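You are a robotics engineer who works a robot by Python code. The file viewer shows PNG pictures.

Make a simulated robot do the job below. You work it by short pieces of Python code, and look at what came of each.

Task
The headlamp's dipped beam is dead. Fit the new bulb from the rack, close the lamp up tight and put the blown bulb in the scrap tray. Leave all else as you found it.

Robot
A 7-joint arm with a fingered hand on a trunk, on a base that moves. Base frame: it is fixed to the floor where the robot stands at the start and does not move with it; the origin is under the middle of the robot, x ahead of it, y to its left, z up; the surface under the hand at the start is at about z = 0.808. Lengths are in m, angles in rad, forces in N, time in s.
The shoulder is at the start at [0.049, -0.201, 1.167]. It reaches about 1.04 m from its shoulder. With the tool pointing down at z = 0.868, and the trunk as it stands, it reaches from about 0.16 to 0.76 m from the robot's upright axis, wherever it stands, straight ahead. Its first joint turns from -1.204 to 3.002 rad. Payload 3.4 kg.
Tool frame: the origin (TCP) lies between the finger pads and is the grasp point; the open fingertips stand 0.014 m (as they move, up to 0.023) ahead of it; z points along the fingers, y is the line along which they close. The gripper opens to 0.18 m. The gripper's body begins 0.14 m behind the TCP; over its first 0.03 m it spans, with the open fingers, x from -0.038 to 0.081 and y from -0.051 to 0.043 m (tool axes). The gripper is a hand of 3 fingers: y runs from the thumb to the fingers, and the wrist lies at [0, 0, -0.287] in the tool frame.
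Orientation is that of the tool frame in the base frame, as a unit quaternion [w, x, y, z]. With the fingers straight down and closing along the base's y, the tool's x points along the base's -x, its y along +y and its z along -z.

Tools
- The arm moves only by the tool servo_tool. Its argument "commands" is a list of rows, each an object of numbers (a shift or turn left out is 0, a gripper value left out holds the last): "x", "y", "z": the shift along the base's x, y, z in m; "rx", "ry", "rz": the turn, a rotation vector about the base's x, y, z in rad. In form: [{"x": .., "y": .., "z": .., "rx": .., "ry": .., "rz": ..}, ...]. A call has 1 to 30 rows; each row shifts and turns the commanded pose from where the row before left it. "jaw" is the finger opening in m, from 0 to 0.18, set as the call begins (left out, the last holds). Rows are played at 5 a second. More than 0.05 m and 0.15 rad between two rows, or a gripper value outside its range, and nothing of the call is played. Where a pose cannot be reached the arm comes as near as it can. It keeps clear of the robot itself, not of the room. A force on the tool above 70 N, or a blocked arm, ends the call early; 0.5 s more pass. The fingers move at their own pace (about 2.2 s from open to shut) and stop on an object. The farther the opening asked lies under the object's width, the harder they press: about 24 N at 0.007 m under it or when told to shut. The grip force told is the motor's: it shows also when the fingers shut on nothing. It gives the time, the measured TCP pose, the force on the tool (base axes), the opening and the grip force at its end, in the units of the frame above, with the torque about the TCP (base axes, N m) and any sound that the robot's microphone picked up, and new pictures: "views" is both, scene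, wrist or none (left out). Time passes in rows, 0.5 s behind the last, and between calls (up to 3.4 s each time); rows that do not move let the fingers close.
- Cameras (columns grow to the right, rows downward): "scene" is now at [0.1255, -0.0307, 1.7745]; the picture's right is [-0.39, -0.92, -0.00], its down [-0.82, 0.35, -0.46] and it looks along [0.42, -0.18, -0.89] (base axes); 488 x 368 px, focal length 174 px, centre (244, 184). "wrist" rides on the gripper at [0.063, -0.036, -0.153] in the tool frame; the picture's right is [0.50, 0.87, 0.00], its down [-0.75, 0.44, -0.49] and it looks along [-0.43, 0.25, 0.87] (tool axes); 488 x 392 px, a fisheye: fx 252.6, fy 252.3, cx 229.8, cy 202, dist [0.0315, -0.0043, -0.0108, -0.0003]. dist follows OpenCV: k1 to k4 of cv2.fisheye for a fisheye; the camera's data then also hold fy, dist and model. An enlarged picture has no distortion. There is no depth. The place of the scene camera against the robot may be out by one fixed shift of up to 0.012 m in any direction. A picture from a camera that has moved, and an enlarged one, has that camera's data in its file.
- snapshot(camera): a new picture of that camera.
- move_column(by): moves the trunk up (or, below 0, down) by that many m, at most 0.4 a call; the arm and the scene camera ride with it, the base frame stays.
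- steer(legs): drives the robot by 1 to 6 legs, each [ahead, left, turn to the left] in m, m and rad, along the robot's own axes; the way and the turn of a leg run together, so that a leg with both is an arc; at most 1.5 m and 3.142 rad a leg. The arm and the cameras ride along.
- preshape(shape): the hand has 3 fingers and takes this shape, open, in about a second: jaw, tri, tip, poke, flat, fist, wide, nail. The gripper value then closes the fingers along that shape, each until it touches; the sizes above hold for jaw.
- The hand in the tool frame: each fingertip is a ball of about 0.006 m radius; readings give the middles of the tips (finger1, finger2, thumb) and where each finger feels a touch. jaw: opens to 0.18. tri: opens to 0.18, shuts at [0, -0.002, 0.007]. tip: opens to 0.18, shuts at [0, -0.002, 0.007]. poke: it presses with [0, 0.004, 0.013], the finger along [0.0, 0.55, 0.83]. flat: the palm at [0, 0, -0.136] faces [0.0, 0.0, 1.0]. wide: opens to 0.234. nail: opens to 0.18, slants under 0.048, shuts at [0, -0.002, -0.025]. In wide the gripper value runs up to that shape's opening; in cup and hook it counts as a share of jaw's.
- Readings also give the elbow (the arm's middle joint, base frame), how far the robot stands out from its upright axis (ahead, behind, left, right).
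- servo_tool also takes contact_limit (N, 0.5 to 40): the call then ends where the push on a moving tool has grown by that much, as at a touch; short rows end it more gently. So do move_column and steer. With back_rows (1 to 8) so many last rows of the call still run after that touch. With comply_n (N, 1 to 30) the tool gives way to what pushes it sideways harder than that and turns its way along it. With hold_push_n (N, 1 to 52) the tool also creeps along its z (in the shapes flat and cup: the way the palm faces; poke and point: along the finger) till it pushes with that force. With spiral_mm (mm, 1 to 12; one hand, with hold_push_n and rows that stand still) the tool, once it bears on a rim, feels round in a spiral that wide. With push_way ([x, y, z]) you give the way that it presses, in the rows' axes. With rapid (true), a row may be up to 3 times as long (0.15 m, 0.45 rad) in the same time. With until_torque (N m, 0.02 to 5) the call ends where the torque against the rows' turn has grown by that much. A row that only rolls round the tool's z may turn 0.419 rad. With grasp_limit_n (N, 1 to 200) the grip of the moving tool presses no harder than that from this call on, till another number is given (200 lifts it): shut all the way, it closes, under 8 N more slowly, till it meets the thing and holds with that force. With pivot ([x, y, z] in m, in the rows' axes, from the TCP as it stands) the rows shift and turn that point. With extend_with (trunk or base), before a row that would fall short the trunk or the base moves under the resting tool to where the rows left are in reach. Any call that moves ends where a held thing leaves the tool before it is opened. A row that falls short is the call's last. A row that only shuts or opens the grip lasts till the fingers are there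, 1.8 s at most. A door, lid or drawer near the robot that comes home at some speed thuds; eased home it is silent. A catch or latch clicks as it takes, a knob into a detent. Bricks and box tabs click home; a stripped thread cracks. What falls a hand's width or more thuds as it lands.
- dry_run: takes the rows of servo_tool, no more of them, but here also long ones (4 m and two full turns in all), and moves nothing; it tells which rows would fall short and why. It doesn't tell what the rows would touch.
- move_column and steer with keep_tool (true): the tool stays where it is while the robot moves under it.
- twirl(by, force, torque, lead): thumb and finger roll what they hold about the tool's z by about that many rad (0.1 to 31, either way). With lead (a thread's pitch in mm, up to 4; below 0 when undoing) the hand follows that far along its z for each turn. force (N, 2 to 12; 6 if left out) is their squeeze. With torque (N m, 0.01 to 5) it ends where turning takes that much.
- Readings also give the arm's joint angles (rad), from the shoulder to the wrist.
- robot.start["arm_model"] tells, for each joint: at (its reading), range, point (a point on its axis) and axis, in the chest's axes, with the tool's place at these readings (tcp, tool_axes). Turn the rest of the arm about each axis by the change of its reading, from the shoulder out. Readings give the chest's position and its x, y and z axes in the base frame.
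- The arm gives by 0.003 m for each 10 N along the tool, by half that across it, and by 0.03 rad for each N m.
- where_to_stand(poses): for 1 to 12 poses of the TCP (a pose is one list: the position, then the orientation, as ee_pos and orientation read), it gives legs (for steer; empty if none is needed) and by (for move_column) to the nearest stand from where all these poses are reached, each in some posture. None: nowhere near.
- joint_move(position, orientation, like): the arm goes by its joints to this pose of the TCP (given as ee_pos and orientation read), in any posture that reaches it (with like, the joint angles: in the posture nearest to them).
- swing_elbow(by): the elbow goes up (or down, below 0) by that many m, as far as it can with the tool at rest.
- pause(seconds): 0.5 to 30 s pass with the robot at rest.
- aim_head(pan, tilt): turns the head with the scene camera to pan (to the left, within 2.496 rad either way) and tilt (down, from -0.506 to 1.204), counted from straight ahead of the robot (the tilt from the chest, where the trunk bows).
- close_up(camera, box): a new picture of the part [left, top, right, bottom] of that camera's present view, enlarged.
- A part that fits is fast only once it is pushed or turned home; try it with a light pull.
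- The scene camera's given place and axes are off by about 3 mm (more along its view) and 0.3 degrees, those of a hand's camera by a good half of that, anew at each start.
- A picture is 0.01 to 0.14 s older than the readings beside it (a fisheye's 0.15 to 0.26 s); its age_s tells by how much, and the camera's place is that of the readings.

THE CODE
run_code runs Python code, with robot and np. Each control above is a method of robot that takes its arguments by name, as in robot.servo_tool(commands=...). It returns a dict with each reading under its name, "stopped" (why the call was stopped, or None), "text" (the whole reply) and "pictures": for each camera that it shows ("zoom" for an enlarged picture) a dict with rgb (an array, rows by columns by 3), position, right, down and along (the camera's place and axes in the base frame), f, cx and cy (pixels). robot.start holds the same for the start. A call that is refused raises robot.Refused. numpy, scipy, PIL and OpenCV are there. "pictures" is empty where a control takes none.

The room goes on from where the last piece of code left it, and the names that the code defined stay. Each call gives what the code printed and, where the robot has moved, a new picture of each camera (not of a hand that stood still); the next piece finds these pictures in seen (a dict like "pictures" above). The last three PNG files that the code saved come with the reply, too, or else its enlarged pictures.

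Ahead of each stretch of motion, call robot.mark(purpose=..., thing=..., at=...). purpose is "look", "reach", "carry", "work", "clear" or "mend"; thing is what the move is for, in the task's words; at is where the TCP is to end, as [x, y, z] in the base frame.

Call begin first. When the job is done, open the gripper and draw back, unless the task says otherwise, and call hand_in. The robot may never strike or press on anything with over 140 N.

Request:
begin()

```text
The code runs in /workdir/runs/start0.
t: 0.0
ee_pos: [0.5187, 0.0738, 1.141]
orientation: [0.0, 0.0, 1.0, 0.0]
wrist_force: [0.4, -0.5, -0.8]
ft_torque: [0.01, 0.0, 0.0]
finger_gap: 0.1799
gripper_force: 0.1
shape: jaw
fingertips: [[0.0833, 0.048, 0.0066], [-0.083, 0.0482, 0.0079], [-0.0003, -0.096, 0.0066]]
joint angles: [1.904, 0.182, -1.143, 1.641, 1.862, -2.011, 0.003]
elbow: [0.4201, -0.2412, 1.2739]
trunk travel left (down, up): [-0.275, 0.267]
robot x, y, heading: [-0.0034, -0.0037, 0.002]
stands out: [0.611, 0.256, 0.239, 0.317]
chest position: [0.0331, -0.0024, 1.1684]
chest axes: [[0.995, 0.0002, -0.0995], [0.0, 1.0, 0.002], [0.0995, -0.002, 0.995]]
head pan, tilt: [-0.4, 1.089]
at 0 s; pictures: scene, wrist
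```

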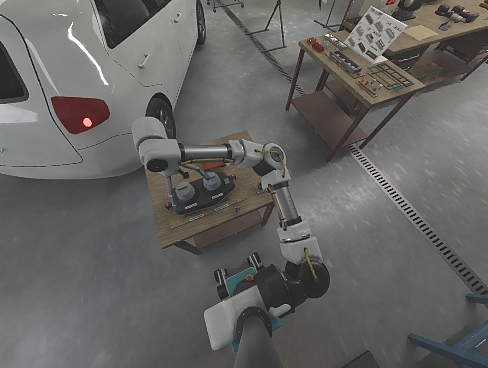

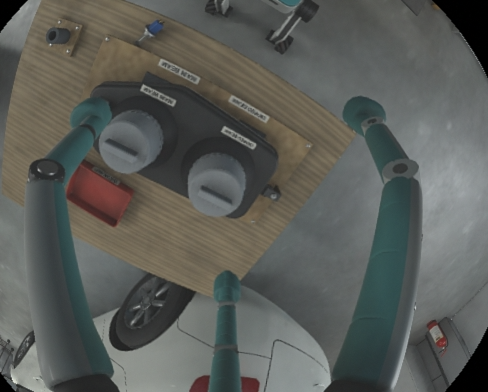

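```python
print(robot.start.keys())
for k,v in robot.start['pictures'].items():
    print(k, {a:b for a,b in v.items() if a!='rgb'})
print(robot.start['arm_model'])
r=robot.close_up(camera='scene', box=[140,120,290,255])
r=robot.close_up(camera='wrist', box=[80,60,300,240])
r=robot.close_up(camera='wrist', box=[20,0,200,130])
```

```text
dict_keys(['stopped', 'text', 't', 'ee_pos', 'orientation', 'wrist_force', 'ft_torque', 'finger_gap', 'gripper_force', 'shape', 'fingertips', 'joint angles', 'elbow', 'trunk travel left (down, up)', 'robot x, y, heading', 'stands out', 'chest position', 'chest axes', 'head pan, tilt', 'pictures', 'arm_model'])
scene {'position': array([ 0.1255, -0.0307,  1.7745]), 'right': array([-3.896e-01, -9.210e-01, -4.000e-04]), 'down': array([-0.8179,  0.3462, -0.4595]), 'along': array([ 0.4234, -0.1787, -0.8882]), 'f': 173.9, 'cx': 244.0, 'cy': 184.0, 'age_s': 0.124}
wrist {'position': array([0.458 , 0.0363, 1.2942]), 'right': array([-0.5004,  0.8658,  0.0017]), 'down': array([0.7541, 0.435 , 0.4919]), 'along': array([ 0.4252,  0.2475, -0.8706]), 'f': 252.6, 'cx': 229.8, 'cy': 202.0, 'fy': 252.3, 'dist': array([ 0.0315, -0.0043, -0.0108, -0.0003]), 'model': 'fisheye', 'age_s': 0.172}
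{'at': [1.90468, 0.18221, -1.14319, 1.64113, 1.86244, -2.01027, 0.00384], 'range': [[-1.15192, 2.96706], [-0.40143, 2.56563], [-2.56563, 2.56563], [0.03491, 2.51327], [-2.86234, 2.86234], [-2.00713, 2.00713], [-3.00197, 3.00197]], 'point': [[0.0155, -0.1237, 0.0005], [0.0155, -0.1986, 0.0007], [0.1226, -0.2194, 0.0383], [0.3731, -0.2393, 0.1405], [0.3976, -0.1401, 0.1997], [0.4523, 0.0791, 0.3079], [0.4579, 0.0789, 0.2532]], 'axis': [[-0.0002, -1.0, 0.002], [0.3313, -0.002, -0.9435], [0.9279, -0.1807, 0.3262], [-0.3724, -0.4061, 0.8345], [-0.0469, 0.9063, 0.4201], [0.9948, 0.0043, 0.1016], [0.1016, -0.0031, -0.9948]], 'slides': [False, False, False, False, False, False, False], 'tcp': [0.4815, 0.0782, 0.0222], 'tool_axes': [[-0.9948, -0.0005, -0.1016], [-0.0002, 1.0, -0.0031], [0.1016, -0.0031, -0.9948]]}
at 0 s; pictures: 002_zoom.png, 003_zoom.png, 004_zoom.png
```

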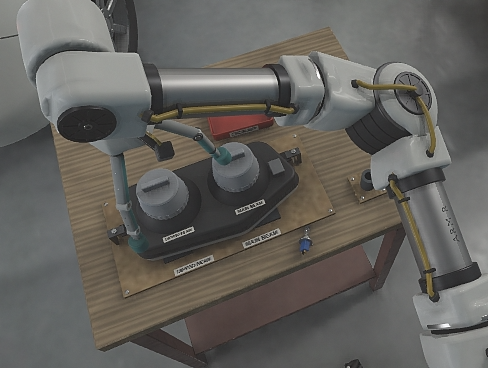

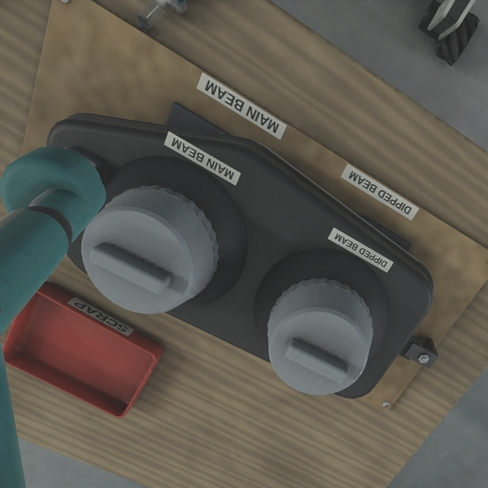

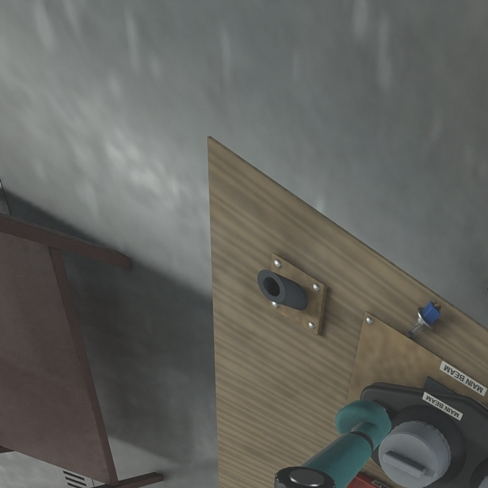

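```python
r1=robot.close_up(camera='wrist', box=[120,5,180,55])
r2=robot.close_up(camera='wrist', box=[25,5,105,70])
r3=robot.close_up(camera='scene', box=[215,175,275,220])
for r in (r1,r2,r3):
    print({a:b for a,b in r['pictures']['zoom'].items() if a!='rgb'}, r['pictures']['zoom']['rgb'].shape)
```

```text
{'position': array([0.458 , 0.0363, 1.2942]), 'right': array([-0.5004,  0.8658,  0.0017]), 'down': array([0.7541, 0.435 , 0.4919]), 'along': array([ 0.4252,  0.2475, -0.8706]), 'f': 1237.0, 'cx': 745.3, 'cy': 1304.3, 'age_s': 0.172} (488, 488, 3)
{'position': array([0.458 , 0.0363, 1.2942]), 'right': array([-0.5004,  0.8658,  0.0017]), 'down': array([0.7541, 0.435 , 0.4919]), 'along': array([ 0.4252,  0.2475, -0.8706]), 'f': 559.6, 'cx': 818.1, 'cy': 812.9, 'age_s': 0.172} (488, 488, 3)
{'position': array([ 0.1255, -0.0307,  1.7745]), 'right': array([-3.896e-01, -9.210e-01, -4.000e-04]), 'down': array([-0.8179,  0.3462, -0.4595]), 'along': array([ 0.4234, -0.1787, -0.8882]), 'f': 1414.7, 'cx': 235.9, 'cy': 74.2, 'age_s': 0.124} (368, 488, 3)
at 0 s; pictures: 005_zoom.png, 006_zoom.png, 007_zoom.png
```

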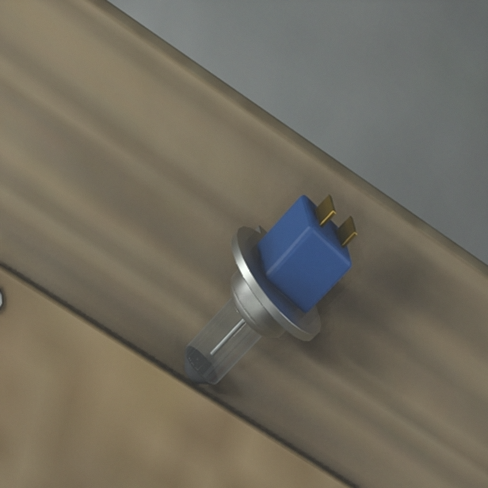

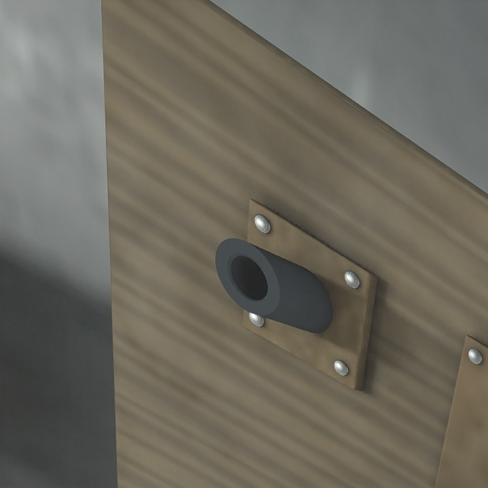

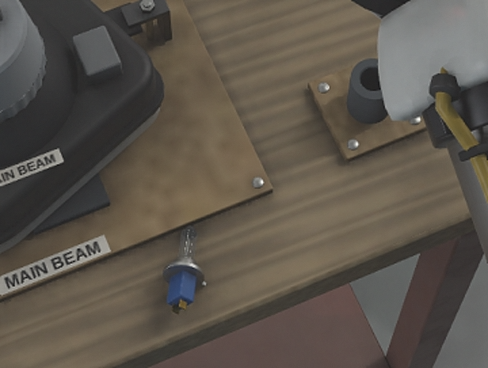

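```python
import cv2
from PIL import Image
from scipy.spatial.transform import Rotation as Rot
np.set_printoptions(precision=4, suppress=True)
def ray(p,u,v):
    if p.get('model')=='fisheye':
        K=np.array([[p['f'],0,p['cx']],[0,p['fy'],p['cy']],[0,0,1]])
        x,y=cv2.fisheye.undistortPoints(np.array([[[u,v]]],float),K,np.array(p['dist'],float)).ravel()
    else:
        x,y=(u-p['cx'])/p['f'],(v-p['cy'])/p['f']
    d=x*p['right']+y*p['down']+p['along']
    return np.array(p['position']),d/np.linalg.norm(d)
def hit(p,u,v,z):
    o,d=ray(p,u,v); return o+d*(z-o[2])/d[2]
def tri(*obs):
    A=np.zeros((3,3));b=np.zeros(3);rs=[]
    for p,u,v in obs:
        o,d=ray(p,u,v);M=np.eye(3)-np.outer(d,d);A+=M;b+=M@o;rs.append((o,M))
    X=np.linalg.solve(A,b)
    return X,[round(float(np.linalg.norm(M@(X-o))),4) for o,M in rs]
def proj(p,X):
    X=np.atleast_2d(X)-p['position']
    c=np.stack([X@p['right'],X@p['down'],X@p['along']],1)
    if p.get('model')=='fisheye':
        r=np.hypot(c[:,0],c[:,1]);th=np.arctan2(r,c[:,2]);k=p['dist']
        td=th*(1+k[0]*th**2+k[1]*th**4+k[2]*th**6+k[3]*th**8)
        return np.stack([p['cx']+p['f']*td*c[:,0]/r,p['cy']+p['fy']*td*c[:,1]/r],1)
    return np.stack([p['cx']+p['f']*c[:,0]/c[:,2],p['cy']+p['f']*c[:,1]/c[:,2]],1)
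Z=lambda r:r['pictures']['zoom']
wb,wr,sb=Z(r1),Z(r2),Z(r3)
print('board screw',tri((wr,475,356),(sb,258,183)))
print('rack screw',tri((wr,341,367),(sb,324,88)), tri((wr,352,279),(sb,353,144)))
print('rack hole',tri((wr,249,277),(sb,373,77)))
print('bulb tip',tri((wb,200,368),(sb,189,232)))
print('bulb base end',tri((wb,328,232),(sb,180,302)))
r4=robot.close_up(camera='scene', box=[165,160,225,220]); s4=Z(r4)
r5=robot.close_up(camera='wrist', box=[175,140,265,225]); w5=Z(r5)
r6=robot.close_up(camera='scene', box=[205,190,265,225]); s6=Z(r6)
```

```text
board screw (array([ 0.5008, -0.2079,  0.8027]), [0.0029, 0.0029])
rack screw (array([ 0.5524, -0.2846,  0.8064]), [0.0028, 0.0028]) (array([ 0.5007, -0.2852,  0.8059]), [0.0025, 0.0025])
rack hole (array([ 0.5267, -0.3098,  0.8495]), [0.0017, 0.0017])
bulb tip (array([ 0.4863, -0.1466,  0.7973]), [0.0026, 0.0026])
bulb base end (array([ 0.4346, -0.1192,  0.8098]), [0.0021, 0.0021])
at 0 s; pictures: 008_zoom.png, 009_zoom.png, 010_zoom.png
```

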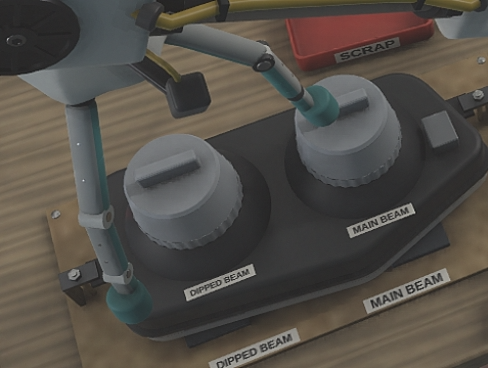

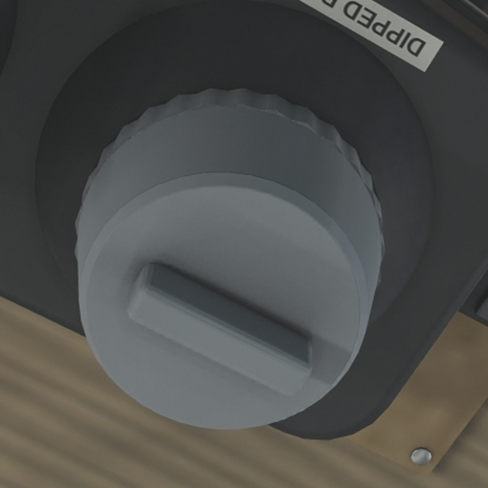

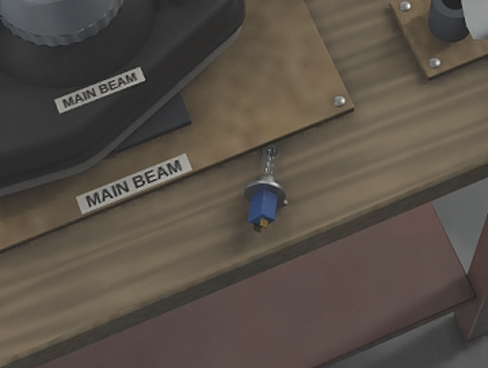

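```python
r7=robot.close_up(camera='scene', box=[174,172,204,195]); s7=Z(r7)
r8=robot.close_up(camera='wrist', box=[190,175,245,220]); w8=Z(r8)
r9=robot.close_up(camera='wrist', box=[60,150,145,235]); w9=Z(r9)
```

```text
at 0 s; pictures: 011_zoom.png, 012_zoom.png, 013_zoom.png
```

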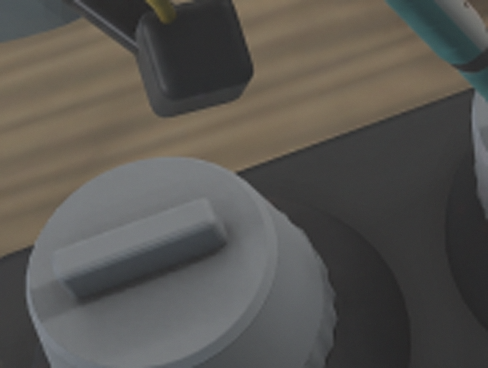

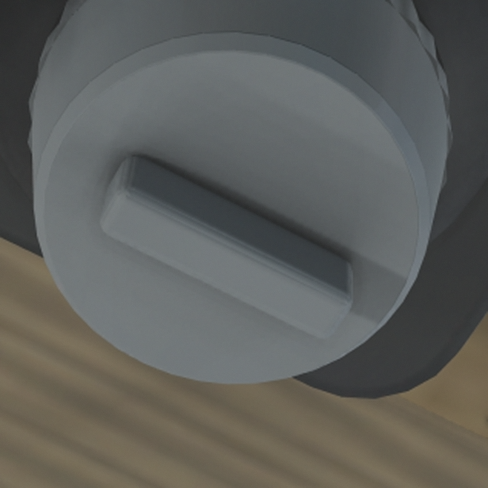

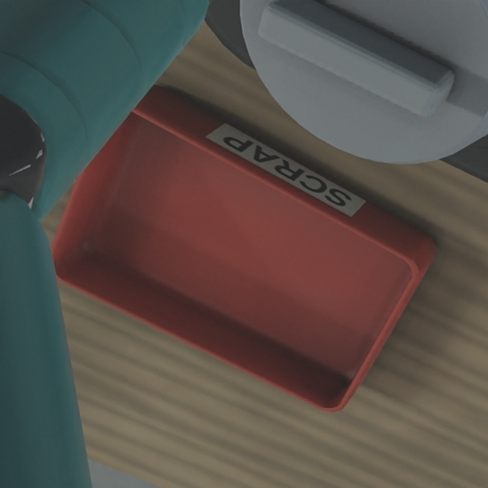

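```python
for a,b in [((118,192),(217,222)),((345,302),(62,280)),((326,340),(53,255)),((100,228),(207,198)),((131,153),(228,245)),((352,260),(80,303))]:
    print(tri((w8,*a),(s7,*b)))
print('board screw far', tri((w5,421,457),(s4,56,214)))
for z in (0.93,0.94,0.95):
    pts=np.array([hit(w8,u,v,z) for u,v in [(235,33),(120,65),(55,130),(35,200),(60,290),(130,358),(230,383),(330,360),(400,303),(430,225),(415,140),(340,60)]])
    A=np.c_[2*pts[:,:2],np.ones(len(pts))];s=np.linalg.lstsq(A,(pts[:,:2]**2).sum(1),rcond=None)[0]
    print(z,s[:2],np.sqrt(s[2]+s[0]**2+s[1]**2))
for z in (0.83,):
    print([hit(w9,u,v,z) for u,v in [(135,108),(420,265),(338,412),(52,270)]])
print(robot.start['text'])
```

```text
(array([0.6581, 0.0921, 0.8962]), [0.0003, 0.0003])
(array([0.6358, 0.142 , 0.935 ]), [0.0025, 0.0025])
(array([0.6434, 0.1416, 0.9402]), [0.0028, 0.0028])
(array([0.6719, 0.0936, 0.8913]), [0.0004, 0.0004])
(array([0.6445, 0.0897, 0.9015]), [0.0007, 0.0007])
(array([0.6298, 0.1402, 0.9265]), [0.0024, 0.0024])
board screw far (array([0.7256, 0.2578, 0.7811]), [0.0032, 0.0032])
0.93 [0.6338 0.1125] 0.04447892402573865
0.94 [0.629  0.1104] 0.043257646595048695
0.95 [0.6241 0.1083] 0.04203636916435854
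[array([ 0.7656, -0.1619,  0.83  ]), array([ 0.7788, -0.0261,  0.83  ]), array([ 0.8838, -0.0348,  0.83  ]), array([ 0.8701, -0.1789,  0.83  ])]
t: 0.0
ee_pos: [0.5187, 0.0738, 1.141]
orientation: [0.0, 0.0, 1.0, 0.0]
wrist_force: [0.4, -0.5, -0.8]
ft_torque: [0.01, 0.0, 0.0]
finger_gap: 0.1799
gripper_force: 0.1
shape: jaw
fingertips: [[0.0833, 0.048, 0.0066], [-0.083, 0.0482, 0.0079], [-0.0003, -0.096, 0.0066]]
joint angles: [1.904, 0.182, -1.143, 1.641, 1.862, -2.011, 0.003]
elbow: [0.4201, -0.2412, 1.2739]
trunk travel left (down, up): [-0.275, 0.267]
robot x, y, heading: [-0.0034, -0.0037, 0.002]
stands out: [0.611, 0.256, 0.239, 0.317]
chest position: [0.0331, -0.0024, 1.1684]
chest axes: [[0.995, 0.0002, -0.0995], [0.0, 1.0, 0.002], [0.0995, -0.002, 0.995]]
head pan, tilt: [-0.4, 1.089]
at 0 s; pictures: none, as the robot has not moved
```

```python
w0=robot.start['pictures']['wrist']; s0=robot.start['pictures']['scene']
def Rq(q): return Rot.from_quat([q[1],q[2],q[3],q[0]])
def qof(R): q=R.as_quat(); return [q[3],q[0],q[1],q[2]]
st=robot.start
tips=np.array(st['ee_pos'])+Rq(st['orientation']).apply(np.array(st['fingertips']))
print(tips, proj(w0,tips), proj(s0,tips))
a=robot.close_up(camera='wrist', box=[325,85,435,195])
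b=robot.close_up(camera='wrist', box=[190,260,270,350])
c=robot.close_up(camera='scene', box=[160,160,200,205])
```

```text
[[ 0.4354  0.1218  1.1344]
 [ 0.6017  0.122   1.1331]
 [ 0.519  -0.0222  1.1344]] [[356.1193 115.2961]
 [232.0312 275.3377]
 [108.0094 115.2926]] [[176.5256 208.1662]
 [167.8262 174.2077]
 [205.8647 178.1273]]
at 0 s; pictures: 014_zoom.png, 015_zoom.png, 016_zoom.png
```

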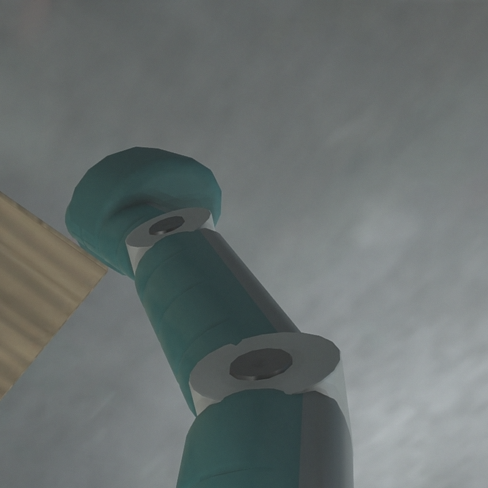

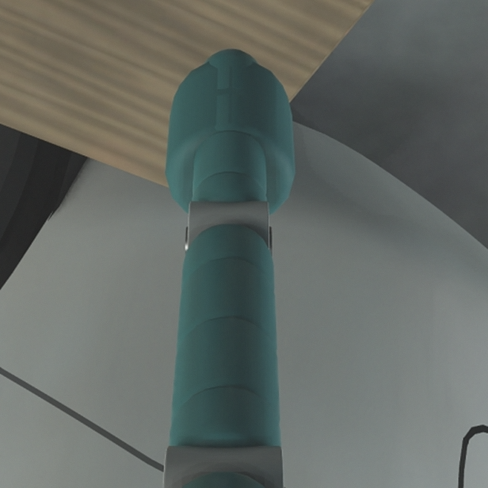

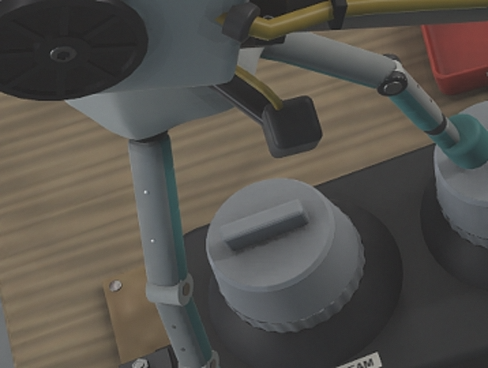

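```python
S={'last':robot.start}
R0=Rq([0,0,1,0])
def Ryaw(psi): return Rot.from_rotvec([0,0,psi])*R0
def cur():
    r=S['last']; return np.array(r['ee_pos']),Rq(r['orientation'])
def show(r):
    S['last']=r
    p,R=cur(); e=(R*R0.inv()).as_rotvec()
    print('t',r['t'],'stopped:',r['stopped'],'pos',p,'rot',e,'F',r['wrist_force'],'T',r['ft_torque'],'gap',r['finger_gap'],'grip',r['gripper_force'])
    print('  q',r['joint angles'],'tips',r['fingertips'])
    extra={k:v for k,v in r.items() if k not in robot.start and k!='pictures'}
    if extra: print('  ',extra)
    return r
def rows_for(wps,step=0.035,astep=0.12,start=None,ease=True,rnd=0.0):
    """wps: list of (pos, Rot). Piecewise path, corners rounded by smoothing, eased at both ends."""
    p,R=start if start is not None else cur()
    P=[np.array(p)];Q=[R];L=[0]
    for wp,wR in wps:
        wp=np.array(wp,float); wR=wR if wR is not None else Q[-1]
        d=max(np.linalg.norm(wp-P[-1])/step,(wR*Q[-1].inv()).magnitude()/astep,1e-6)
        P.append(wp);Q.append(wR);L.append(L[-1]+d)
    def at(s):
        s=min(max(s,0),L[-1]);i=min(np.searchsorted(L,s,side='right')-1,len(L)-2);f=(s-L[i])/(L[i+1]-L[i])
        return P[i]+f*(P[i+1]-P[i]), Rot.from_rotvec(f*(Q[i+1]*Q[i].inv()).as_rotvec())*Q[i]
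    n=int(np.ceil(L[-1]))+(1 if ease and L[-1]>1.5 else 0); n=max(n,1)
    w=np.ones(n)
    if ease and n>=3: w[0]=w[-1]=0.5
    ss=np.r_[0,np.cumsum(w)]/w.sum()*L[-1]
    poses=[at(s) for s in ss]
    if rnd>0:
        for k in range(1,n):
            h=min(rnd,ss[k],L[-1]-ss[k])
            poses[k]=(np.mean([at(ss[k]+x)[0] for x in np.linspace(-h,h,9)],0),poses[k][1])
    rows=[]
    for (a,Ra),(b,Rb) in zip(poses[:-1],poses[1:]):
        d=b-a;e=(Rb*Ra.inv()).as_rotvec()
        rows.append(dict(x=float(d[0]),y=float(d[1]),z=float(d[2]),rx=float(e[0]),ry=float(e[1]),rz=float(e[2])))
    return rows
def go(wps,step=0.035,astep=0.12,rnd=0.0,ease=True,tail=0,**kw):
    rows=rows_for(wps,step,astep,rnd=rnd,ease=ease)+[dict(x=0.0)]*tail
    return show(robot.servo_tool(commands=rows,**kw))
rows=rows_for([([0.63,0.11,1.01],Ryaw(-1.2))])
print(robot.dry_run(commands=rows)['text'])
```

```text
every row is in reach
fingertips at the last pose, as now bent (base frame): [[0.643, 0.205, 1.003], [0.703, 0.051, 1.003], [0.539, 0.076, 1.003]]
at 0 s; pictures: scene, wrist
```

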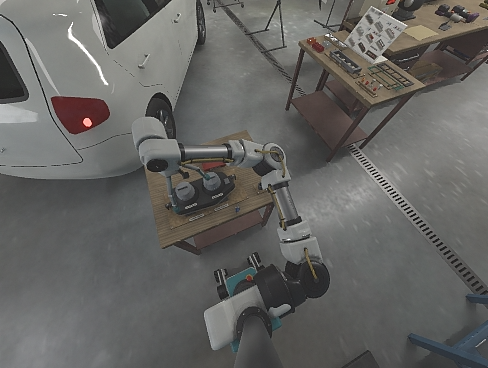

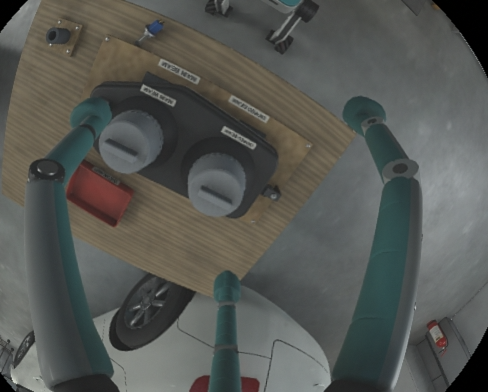

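```python
robot.mark(purpose='reach',thing='dipped beam cap',at=[0.63,0.11,1.01])
r=go([([0.63,0.11,1.01],Ryaw(-1.2))],jaw=0.125)
wA=robot.snapshot(camera='wrist')['pictures']['wrist']
print(proj(wA,[0.63,0.11,0.93]))
```

```text
t 2.9 stopped: None pos [0.6301 0.1092 1.0078] rot [ 0.0021  0.0021 -1.201 ] F [-0.6, -0.3, 0.4] T [0.04, 0.01, -0.01] gap 0.1244 grip 0.1
  q [1.925, 0.07, -1.573, 1.316, 1.813, -1.648, 0.885] tips [[0.059, 0.0342, 0.0077], [-0.0589, 0.0339, 0.007], [0.0003, -0.0686, 0.007]]
   {"joints allow a turn about the tool's z of": [2.618, -3.84]}
[[229.4416 146.7856]]
at 3 s; pictures: scene, wrist
```

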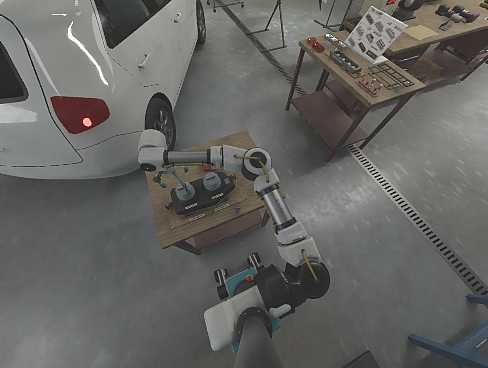

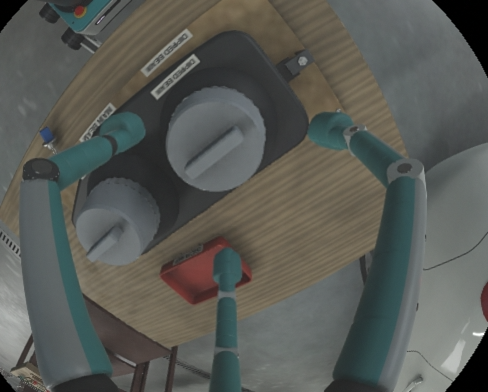

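```python
wA1=Z(robot.close_up(camera='wrist', box=[155,80,275,200]))
wA2=Z(robot.close_up(camera='wrist', box=[30,115,75,160]))
wA3=Z(robot.close_up(camera='wrist', box=[270,35,350,125]))
```

```text
at 3 s; pictures: 022_zoom.png, 023_zoom.png, 024_zoom.png
```

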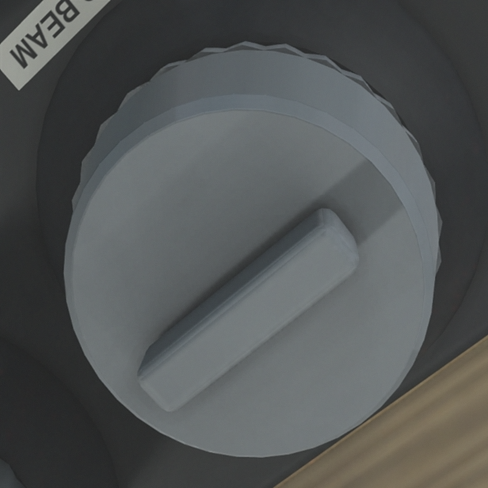

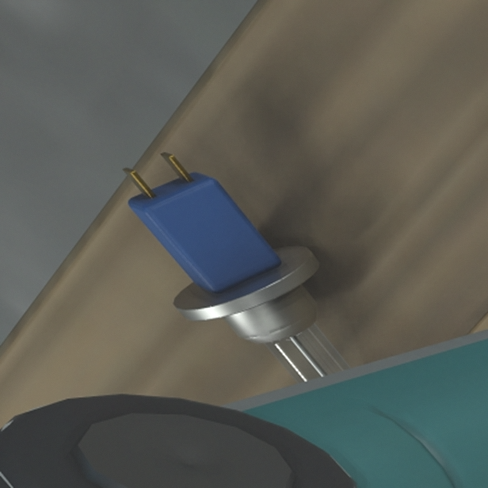

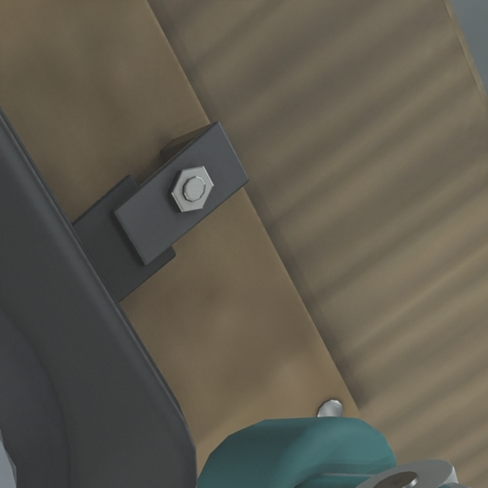

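```python
for a,b in [((118,192),(138,378)),((345,302),(333,219)),((326,340),(358,258)),((100,228),(170,411)),((131,153),(147,348)),((352,260),(322,207))]:
    print(tri((w8,*a),(wA1,*b)))
print('screw',tri((w5,421,457),(wA3,330,409)))
def circ(p,uv,z):
    pts=np.array([hit(p,u,v,z) for u,v in uv])
    A=np.c_[2*pts[:,:2],np.ones(len(pts))];s=np.linalg.lstsq(A,(pts[:,:2]**2).sum(1),rcond=None)[0]
    rr=np.sqrt(s[2]+s[0]**2+s[1]**2)
    return s[:2],round(rr,4),round(float(np.std(np.linalg.norm(pts[:,:2]-s[:2],axis=1))),5)
uv0=[(235,33),(120,65),(55,130),(35,200),(60,290),(130,358),(230,383),(330,360),(400,303),(430,225),(415,140),(340,60)]
uv1=[(250,95),(160,116),(90,185),(65,270),(85,362),(150,428),(250,457),(340,438),(405,378),(435,285),(420,195),(350,120)]
for z in (0.91,0.92,0.93,0.94,0.95):
    print(z,circ(w8,uv0,z),circ(wA1,uv1,z))
print('pins',tri((wb,330,196),(wA2,126,168)),tri((wb,352,217),(wA2,165,153)))
```

```text
(array([0.612 , 0.0804, 0.9838]), [0.002, 0.002])
(array([0.6124, 0.1313, 0.9815]), [0.0024, 0.0024])
(array([0.6204, 0.1311, 0.9848]), [0.0021, 0.0021])
(array([0.6214, 0.0807, 0.9834]), [0.0015, 0.0015])
(array([0.6109, 0.0809, 0.9686]), [0.0018, 0.0018])
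(array([0.6103, 0.1304, 0.9696]), [0.0011, 0.0011])
screw (array([0.7094, 0.2461, 0.8152]), [0.0018, 0.0018])
0.91 (array([0.6434, 0.1167]), np.float64(0.0469), 0.00044) (array([0.6262, 0.0941]), np.float64(0.0517), 0.00066)
0.92 (array([0.6386, 0.1146]), np.float64(0.0457), 0.00043) (array([0.6242, 0.0964]), np.float64(0.0496), 0.00064)
0.93 (array([0.6338, 0.1125]), np.float64(0.0445), 0.00042) (array([0.6221, 0.0988]), np.float64(0.0476), 0.00061)
0.94 (array([0.629 , 0.1104]), np.float64(0.0433), 0.00041) (array([0.6201, 0.1011]), np.float64(0.0455), 0.00059)
0.95 (array([0.6241, 0.1083]), np.float64(0.042), 0.0004) (array([0.6181, 0.1035]), np.float64(0.0435), 0.00056)
pins (array([ 0.4271, -0.1175,  0.8245]), [0.0018, 0.0018]) (array([ 0.4281, -0.1124,  0.818 ]), [0.0016, 0.0016])
at 3 s; pictures: none, as the robot has not moved
```

```python
for z in (0.96,0.965,0.97):
    print(z,circ(w8,uv0,z),circ(wA1,uv1,z))
sk0=[(77,240),(95,170),(130,122),(205,90),(280,97),(340,135),(375,190),(384,230)]
sk1=[(73,200),(100,125),(150,75),(245,42),(320,57),(385,100),(425,165),(441,235)]
for z in (0.90,0.91,0.92,0.93,0.94):
    print('skirt',z,circ(w5,sk0,z),circ(wA1,sk1,z))
b0=[(35,180),(50,110),(100,48),(200,3),(400,85),(428,150),(435,210),(415,285)]
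b1=[(37,160),(50,90),(100,15),(45,220),(480,120),(440,50),(470,290),(440,335)]
for z in (0.88,0.89,0.90,0.91,0.92):
    print('boss',z,circ(w5,b0,z),circ(wA1,b1,z))
print('label', tri((w5,426,71),(wA1,19,90)))
```

```text
0.96 (array([0.6193, 0.1062]), np.float64(0.0408), 0.00039) (array([0.6161, 0.1059]), np.float64(0.0414), 0.00053)
0.965 (array([0.6169, 0.1052]), np.float64(0.0402), 0.00038) (array([0.6151, 0.107 ]), np.float64(0.0404), 0.00052)
0.97 (array([0.6145, 0.1041]), np.float64(0.0396), 0.00037) (array([0.6141, 0.1082]), np.float64(0.0394), 0.00051)
skirt 0.9 (array([0.6245, 0.1083]), np.float64(0.0494), 0.00051) (array([0.6188, 0.1015]), np.float64(0.0519), 0.00024)
skirt 0.91 (array([0.6203, 0.1064]), np.float64(0.0482), 0.0005) (array([0.6172, 0.1035]), np.float64(0.05), 0.00023)
skirt 0.92 (array([0.6161, 0.1046]), np.float64(0.0469), 0.00048) (array([0.6155, 0.1054]), np.float64(0.048), 0.00022)
skirt 0.93 (array([0.6119, 0.1028]), np.float64(0.0457), 0.00047) (array([0.6138, 0.1074]), np.float64(0.046), 0.00021)
skirt 0.94 (array([0.6076, 0.101 ]), np.float64(0.0444), 0.00046) (array([0.6122, 0.1094]), np.float64(0.044), 0.0002)
boss 0.88 (array([0.6216, 0.1074]), np.float64(0.0678), 0.00064) (array([0.6156, 0.1061]), np.float64(0.0673), 0.00083)
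boss 0.89 (array([0.6177, 0.1057]), np.float64(0.0661), 0.00063) (array([0.6142, 0.1078]), np.float64(0.065), 0.0008)
boss 0.9 (array([0.6137, 0.1039]), np.float64(0.0645), 0.00061) (array([0.6128, 0.1094]), np.float64(0.0626), 0.00077)
boss 0.91 (array([0.6098, 0.1022]), np.float64(0.0628), 0.0006) (array([0.6113, 0.1111]), np.float64(0.0602), 0.00074)
boss 0.92 (array([0.6058, 0.1005]), np.float64(0.0612), 0.00058) (array([0.6099, 0.1128]), np.float64(0.0578), 0.00071)
label (array([0.5433, 0.1079, 0.9717]), [0.0151, 0.0151])
at 3 s; pictures: none, as the robot has not moved
```

```python
CAP=np.array([0.6158,0.1060])
robot.mark(purpose='reach',thing='dipped beam cap',at=[*CAP,0.950])
r=go([([*CAP,0.985],Ryaw(-1.2)),([*CAP,0.950],Ryaw(-1.2))],step=0.02,rnd=0.7,jaw=0.115)
r=show(robot.servo_tool(commands=[{'x':0}]*3,jaw=0.06))
print(r['text'])
```

```text
t 5.0 stopped: None pos [0.6137 0.1085 0.9517] rot [ 0.0021  0.0064 -1.201 ] F [-0.5, 0.0, 0.2] T [-0.01, -0.01, 0.03] gap 0.1159 grip 0.0
  q [1.847, 0.11, -1.623, 1.436, 1.756, -1.562, 0.951] tips [[0.0552, 0.0323, 0.0072], [-0.0551, 0.0318, 0.0066], [-0.0004, -0.0645, 0.0069]]
   {"joints allow a turn about the tool's z of": [2.094, -3.84]}
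t 6.5 stopped: None pos [0.6134 0.1076 0.952 ] rot [ 0.0021  0.0043 -1.2037] F [-2.8, 0.1, -0.1] T [0.06, -0.08, -0.08] gap 0.0773 grip 24.0
  q [1.847, 0.113, -1.623, 1.443, 1.754, -1.559, 0.956] tips [[0.0388, 0.0233, 0.007], [-0.039, 0.0226, 0.0066], [-0.0002, -0.0442, 0.006]]
   {'mean force': [-0.7, -0.24, -0.11], 'touch': [[0.0367, 0.0213, 0.0081], [-0.0365, 0.022, 0.0079], [0.0008, -0.0406, 0.0066]], "joints allow a turn about the tool's z of": [2.094, -3.84]}
t: 6.5
ee_pos: [0.6134, 0.1076, 0.952]
orientation: [-0.002, 0.566, 0.824, 0.001]
wrist_force: [-2.8, 0.1, -0.1]
mean force: [-0.7, -0.24, -0.11]
ft_torque: [0.06, -0.08, -0.08]
finger_gap: 0.0773
gripper_force: 24.0
shape: jaw
fingertips: [[0.0388, 0.0233, 0.007], [-0.039, 0.0226, 0.0066], [-0.0002, -0.0442, 0.006]]
touch: [[0.0367, 0.0213, 0.0081], [-0.0365, 0.022, 0.0079], [0.0008, -0.0406, 0.0066]]
joint angles: [1.847, 0.113, -1.623, 1.443, 1.754, -1.559, 0.956]
elbow: [0.4285, -0.2147, 1.2403]
joints allow a turn about the tool's z of: [2.094, -3.84]
trunk travel left (down, up): [-0.275, 0.267]
robot x, y, heading: [-0.0034, -0.0037, 0.002]
stands out: [0.683, 0.256, 0.239, 0.279]
chest position: [0.0315, -0.0035, 1.1701]
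chest axes: [[0.9953, 0.0002, -0.0967], [0.0, 1.0, 0.0016], [0.0967, -0.0016, 0.9953]]
head pan, tilt: [-0.4, 1.089]
at 7 s; pictures: scene, wrist
```

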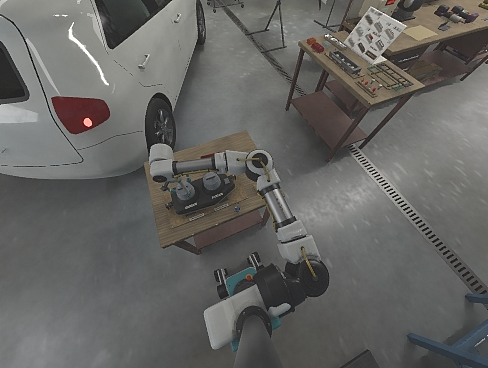

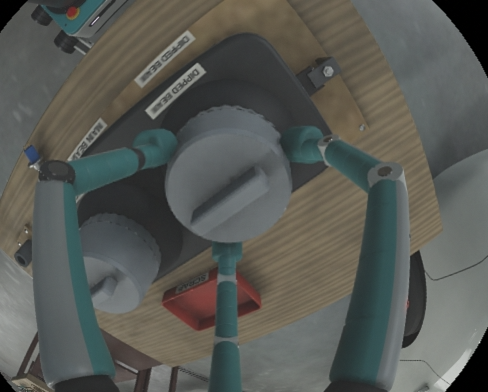

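```python
robot.mark(purpose='work',thing='dipped beam cap',at=[0.6134,0.1076,0.952])
r=show(robot.servo_tool(commands=[{'rz':0.04}]+[{'rz':0.08}]*9,until_torque=1.2))
print(r['text'][:300])
```

```text
t 9.0 stopped: None pos [0.6142 0.107  0.9525] rot [ 0.0061 -0.004  -0.4458] F [-0.3, -2.6, 0.7] T [0.02, 0.11, -0.09] gap 0.077 grip 23.7
  q [1.826, 0.115, -1.581, 1.447, 1.719, -1.595, 0.208] tips [[0.0403, 0.0214, 0.0064], [-0.0378, 0.0235, 0.0077], [-0.0002, -0.0442, 0.006]]
   {'touch': [[0.0379, 0.0208, 0.0067], [-0.0362, 0.0229, 0.0065], [-0.0005, -0.0412, 0.0075]], "joints allow a turn about the tool's z of": [3.316, -3.142]}
t: 9.0
ee_pos: [0.6142, 0.107, 0.9525]
orientation: [0.002, 0.221, 0.975, 0.003]
wrist_force: [-0.3, -2.6, 0.7]
ft_torque: [0.02, 0.11, -0.09]
finger_gap: 0.077
gripper_force: 23.7
shape: jaw
fingertips: [[0.0403, 0.0214, 0.0064], [-0.0378, 0.0235, 0.0077], [-0.0002, -0.0442, 0.006]]
touch: [[0.0379
at 9 s; pictures: scene, wrist
```

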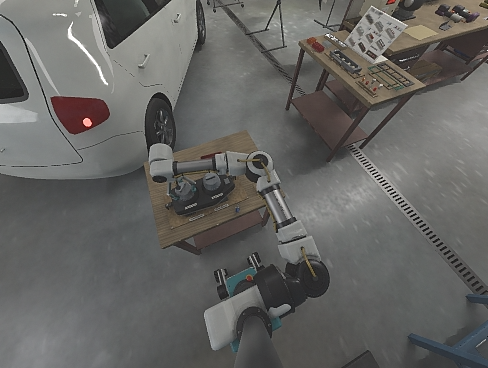

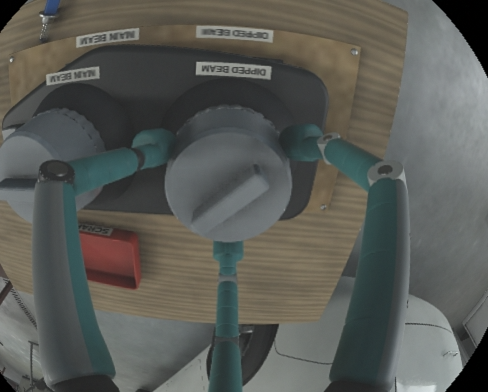

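```python
r=show(robot.servo_tool(commands=[{'rz':0.06,'z':0.0002}]+[{'rz':0.12,'z':0.0002}]*8+[{'x':0}]*2,until_torque=0.5))
print(r['text'][:200])
```

```text
t 11.2 stopped: None pos [0.615  0.1077 0.9532] rot [0.0041 0.002  0.5758] F [1.9, -1.0, -1.2] T [-0.03, 0.03, -0.06] gap 0.0769 grip 23.6
  q [1.799, 0.113, -1.552, 1.44, 1.696, -1.62, -0.815] tips [[0.0397, 0.0228, 0.0067], [-0.0393, 0.0232, 0.0069], [-0.0002, -0.0442, 0.006]]
   {'mean force': [2.68, -0.7, -0.78], 'touch': [[0.0369, 0.0206, 0.0063], [-0.0352, 0.0224, 0.0068], [-0.0002, -0.0406, 0.0068]], "joints allow a turn about the tool's z of": [3.84, -2.094]}
t: 11.2
ee_pos: [0.615, 0.1077, 0.9532]
orientation: [-0.001, -0.284, 0.959, 0.002]
wrist_force: [1.9, -1.0, -1.2]
mean force: [2.68, -0.7, -0.78]
ft_torque: [-0.03, 0.03, -0.06]
finger_gap: 0.0769
gr
at 11 s; pictures: scene, wrist
```

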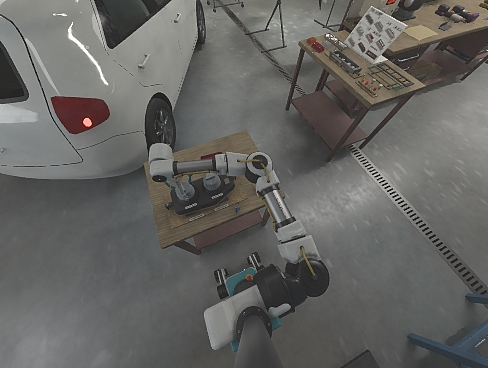

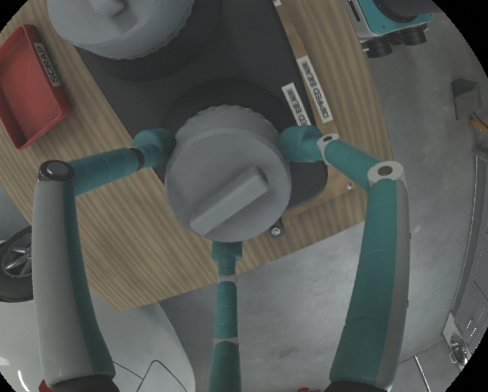

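```python
r=show(robot.servo_tool(commands=[{'rz':0.08,'z':0.0002}]+[{'rz':0.2,'z':0.0003}]*8+[{'rz':0.1,'z':0.0002}]+[{'x':0}]*2,until_torque=0.5))
print(r['text'][:200])
```

```text
t 13.7 stopped: None pos [0.6164 0.1084 0.9549] rot [0.0051 0.0051 2.3602] F [2.9, 2.2, -6.4] T [0.0, -0.06, -0.05] gap 0.0769 grip 23.6
  q [1.766, 0.108, -1.497, 1.438, 1.658, -1.67, -2.594] tips [[0.0396, 0.0216, 0.0072], [-0.0393, 0.0232, 0.0069], [-0.0002, -0.0442, 0.006]]
   {'mean force': [3.81, 2.5, -6.41], 'touch': [[0.0374, 0.021, 0.0067], [-0.036, 0.0209, 0.0076], [0.0004, -0.0416, 0.0073]], "joints allow a turn about the tool's z of": [6.109, -0.349]}
t: 13.7
ee_pos: [0.6164, 0.1084, 0.9549]
orientation: [0.002, 0.925, -0.381, -0.002]
wrist_force: [2.9, 2.2, -6.4]
mean force: [3.81, 2.5, -6.41]
ft_torque: [0.0, -0.06, -0.05]
finger_gap: 0.0769
grip
at 14 s; pictures: scene, wrist
```

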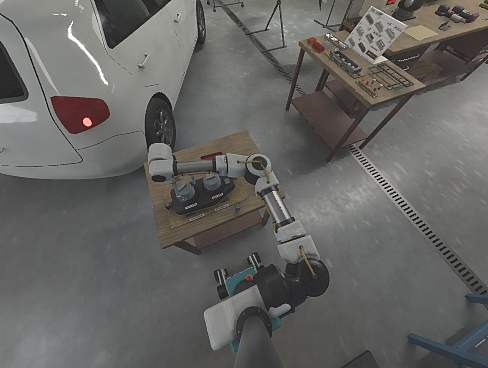

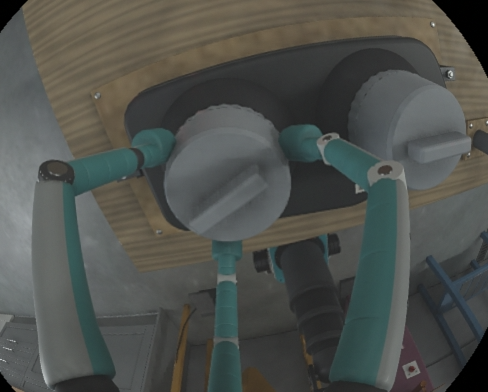

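```python
wB=seen['wrist']
p,R=cur()
def tool_hit(pic,u,v,p,R,n,d=0):
    o,dd=ray(pic,u,v); o=R.inv().apply(o-p); dd=R.inv().apply(dd); n=np.array(n)
    return o+dd*(d-o@n)/(dd@n)
print('knuckle',tool_hit(wB,57,173,p,R,[1,0,0],0.007),'2nd',tool_hit(wB,136,158,p,R,[1,0,0],0.005))
p0=np.array(st['ee_pos']);print('knuckle open',tool_hit(w0,46,169,p0,R0,[1,0,0],0.007))
print('main ridge',tri((w0,120,155),(wB,442,152),(wA,103,246)))
print('main',hit(w0,128,146,0.96),hit(wB,416,138,0.96))
```

```text
knuckle [ 0.007  -0.0766 -0.0827] 2nd [ 0.005  -0.058  -0.0396]
knuckle open [ 0.007  -0.0794 -0.0848]
main ridge (array([ 0.6177, -0.0407,  0.982 ]), [0.0035, 0.0017, 0.0031])
main [ 0.6142 -0.0411  0.96  ] [ 0.6225 -0.0309  0.96  ]
at 14 s; pictures: none, as the robot has not moved
```

```python
robot.mark(purpose='work',thing='dipped beam cap',at=[0.6155,0.108,0.955])
r=show(robot.servo_tool(commands=[{'x':0},{'x':0,'z':-0.0008},{'rz':-0.2}]+[{'rz':-0.4}]*12+[{'rz':-0.2}],jaw=0.10))
r=show(robot.servo_tool(commands=[{'x':0}]*3,jaw=0.06))
```

```text
t 19.5 stopped: None pos [0.6136 0.1074 0.9566] rot [ 0.      0.     -2.8406] F [0.8, -0.6, 0.4] T [0.02, 0.0, -0.05] gap 0.0993 grip 0.0
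  q [1.957, 0.093, -1.744, 1.431, 1.874, -1.475, 2.567] tips [[0.0474, 0.0285, 0.0072], [-0.0488, 0.028, 0.0078], [0.0002, -0.0561, 0.0065]]
   {"joints allow a turn about the tool's z of": [0.873, -5.585]}
t 20.9 stopped: None pos [0.6152 0.109  0.9564] rot [ 0.      0.     -2.8406] F [-0.6, 2.0, 0.9] T [0.0, -0.04, -0.05] gap 0.0765 grip 24.7
  q [1.957, 0.093, -1.744, 1.429, 1.874, -1.475, 2.569] tips [[0.0385, 0.0232, 0.0068], [-0.0379, 0.0223, 0.0071], [0.0006, -0.0437, 0.0059]]
   {'mean force': [-0.09, 1.15, 0.64], 'touch': [[0.0374, 0.0211, 0.0068], [-0.0362, 0.0211, 0.007], [-0.0009, -0.0416, 0.0072]], "joints allow a turn about the tool's z of": [0.873, -5.585]}
at 21 s; pictures: scene, wrist
```

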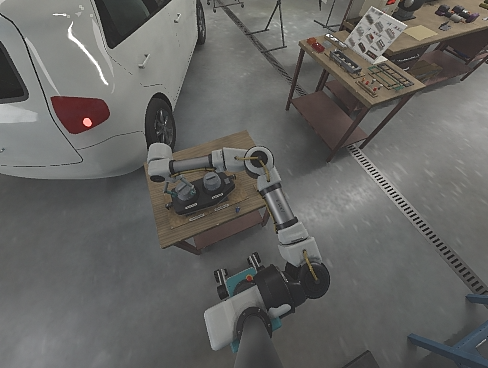

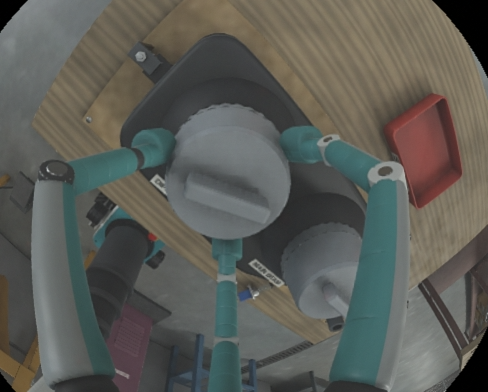

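```python
r=show(robot.servo_tool(commands=[{'rz':0.12,'z':0.0008},{'rz':0.25,'z':0.0008}]+[{'rz':0.25,'z':0.00017}]*8+[{'rz':0.12,'z':0.0001}],until_torque=0.5))
```

```text
t 23.5 stopped: None pos [0.6155 0.1063 0.9587] rot [ 0.006   0.     -0.3497] F [2.9, 0.2, -3.1] T [0.0, -0.08, -0.08] gap 0.0764 grip 24.1
  q [1.822, 0.117, -1.567, 1.445, 1.717, -1.606, 0.11] tips [[0.0385, 0.0232, 0.0068], [-0.0384, 0.0229, 0.0072], [0.0006, -0.0437, 0.0059]]
   {'touch': [[0.0371, 0.0204, 0.0066], [-0.0351, 0.0218, 0.0069], [0.0007, -0.041, 0.0071]], "joints allow a turn about the tool's z of": [2.967, -2.967]}
at 24 s; pictures: scene, wrist
```

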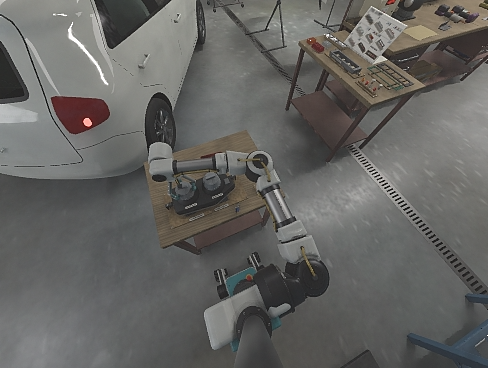

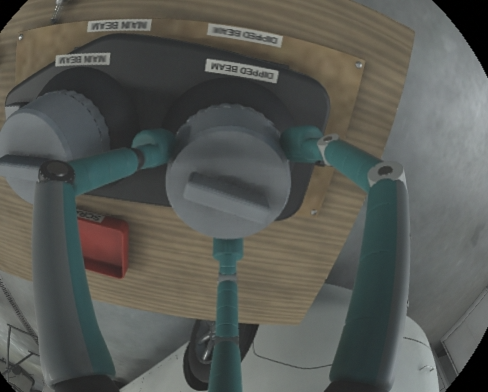

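```python
r=show(robot.servo_tool(commands=[{'rz':0.12,'z':0.0006}]+[{'rz':0.25,'z':0.0002}]*10+[{'rz':0.1,'z':0.0001}]+[{'x':0}]*2,until_torque=0.5))
```

```text
t 26.4 stopped: None pos [0.6141 0.107  0.9623] rot [-0.     -0.0102  2.3728] F [0.5, 0.9, -0.8] T [0.01, -0.02, -0.01] gap 0.0764 grip 24.2
  q [1.758, 0.112, -1.477, 1.442, 1.646, -1.682, -2.604] tips [[0.0395, 0.023, 0.007], [-0.0384, 0.0229, 0.0072], [0.0006, -0.0437, 0.0059]]
   {'mean force': [0.29, 0.91, -0.39], 'touch': [[0.0374, 0.0217, 0.0072], [-0.0341, 0.0204, 0.0071], [-0.0002, -0.0414, 0.0072]], "joints allow a turn about the tool's z of": [6.109, -0.349]}
at 26 s; pictures: scene, wrist
```

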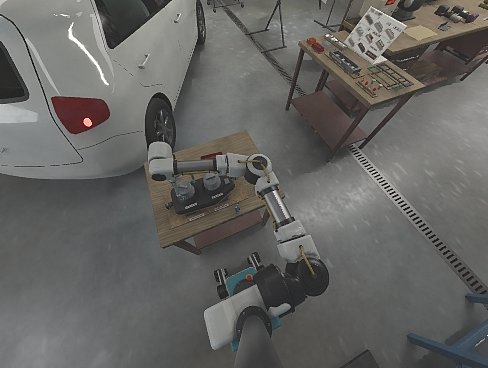

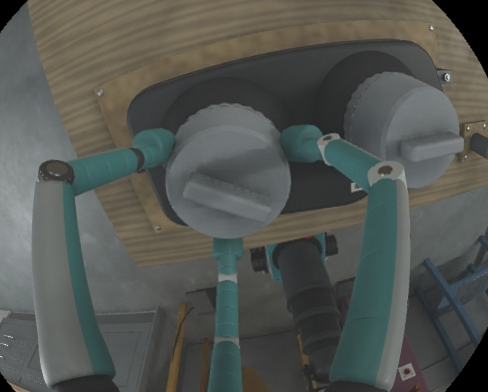

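```python
wC=seen['wrist']
def topdown(pic,z,x0=0.35,x1=1.1,y0=-0.5,y1=0.45,res=0.0015,grid=0.1):
    xs=np.arange(x1,x0,-res);ys=np.arange(y1,y0,-res)
    X,Y=np.meshgrid(xs,ys,indexing='ij')
    uv=proj(pic,np.c_[X.ravel(),Y.ravel(),np.full(X.size,z)]).reshape(*X.shape,2).astype(np.float32)
    im=cv2.remap(np.ascontiguousarray(pic['rgb']),uv[...,0],uv[...,1],cv2.INTER_CUBIC)
    if grid:
        for x in np.arange(np.ceil(x0/grid)*grid,x1,grid):
            i=int(round((x1-x)/res));cv2.line(im,(0,i),(im.shape[1],i),(255,255,0),1);cv2.putText(im,'%.3f'%x,(2,i-2),0,0.35,(255,255,0))
        for y in np.arange(np.ceil(y0/grid)*grid,y1,grid):
            j=int(round((y1-y)/res));cv2.line(im,(j,0),(j,im.shape[0]),(255,255,0),1);cv2.putText(im,'%.3f'%y,(j+2,10),0,0.35,(255,255,0))
    return im
Image.fromarray(topdown(w0,0.803)).save('td0.png')
Image.fromarray(topdown(seen['scene'],0.803)).save('td1.png')
```

```text
at 26 s; pictures: td0.png, td1.png
```

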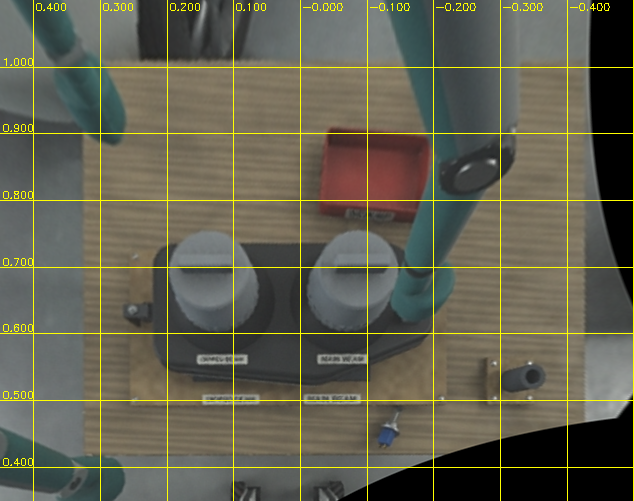

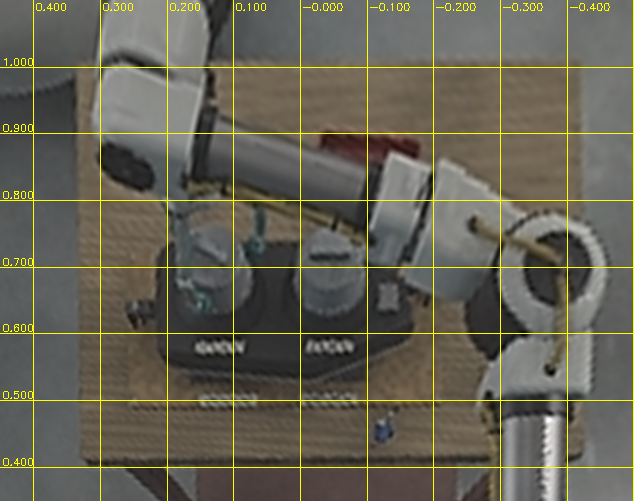

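```python
p,R=cur()
def dry(wps,**kw):
    rows=rows_for(wps,step=kw.get('step',0.1),astep=kw.get('astep',0.3),ease=False,start=kw.get('start'))
    r=robot.dry_run(commands=rows); print(r['text'][:900]); return r
dry([([0.614,0.107,1.05],R),([0.79,0.08,1.05],Ryaw(1.2)),([0.79,0.08,0.85],Ryaw(1.2))])
dry([([0.614,0.107,1.05],R),([0.68,-0.30,1.05],Ryaw(0.8)),([0.68,-0.30,0.85],Ryaw(0.8))])
print(robot.where_to_stand(poses=[[0.79,0.08,0.85,*qof(Ryaw(1.0))],[0.615,0.107,0.92,*qof(Ryaw(0))],[0.83,-0.1,0.83,*qof(Ryaw(0))]])['text'])
```

```text
would fall short: row 4, 5, 6, 7 (row 4: the arm is stretched; short by 0.026 m and 0.157 rad; the last pose is in reach with the trunk moved by -0.15 m; with extend_with the robot looks for a place from which the rows are in reach)
fingertips at the last pose, as now bent (base frame): [[0.754, 0.052, 0.843], [0.783, 0.124, 0.843], [0.831, 0.064, 0.844]]
every row is in reach
fingertips at the last pose, as now bent (base frame): [[0.636, -0.312, 0.843], [0.69, -0.256, 0.843], [0.712, -0.33, 0.844]]
legs: [[0.15, 0.075, 0.0]]
by: -0.1
at 26 s; pictures: scene, wrist
```

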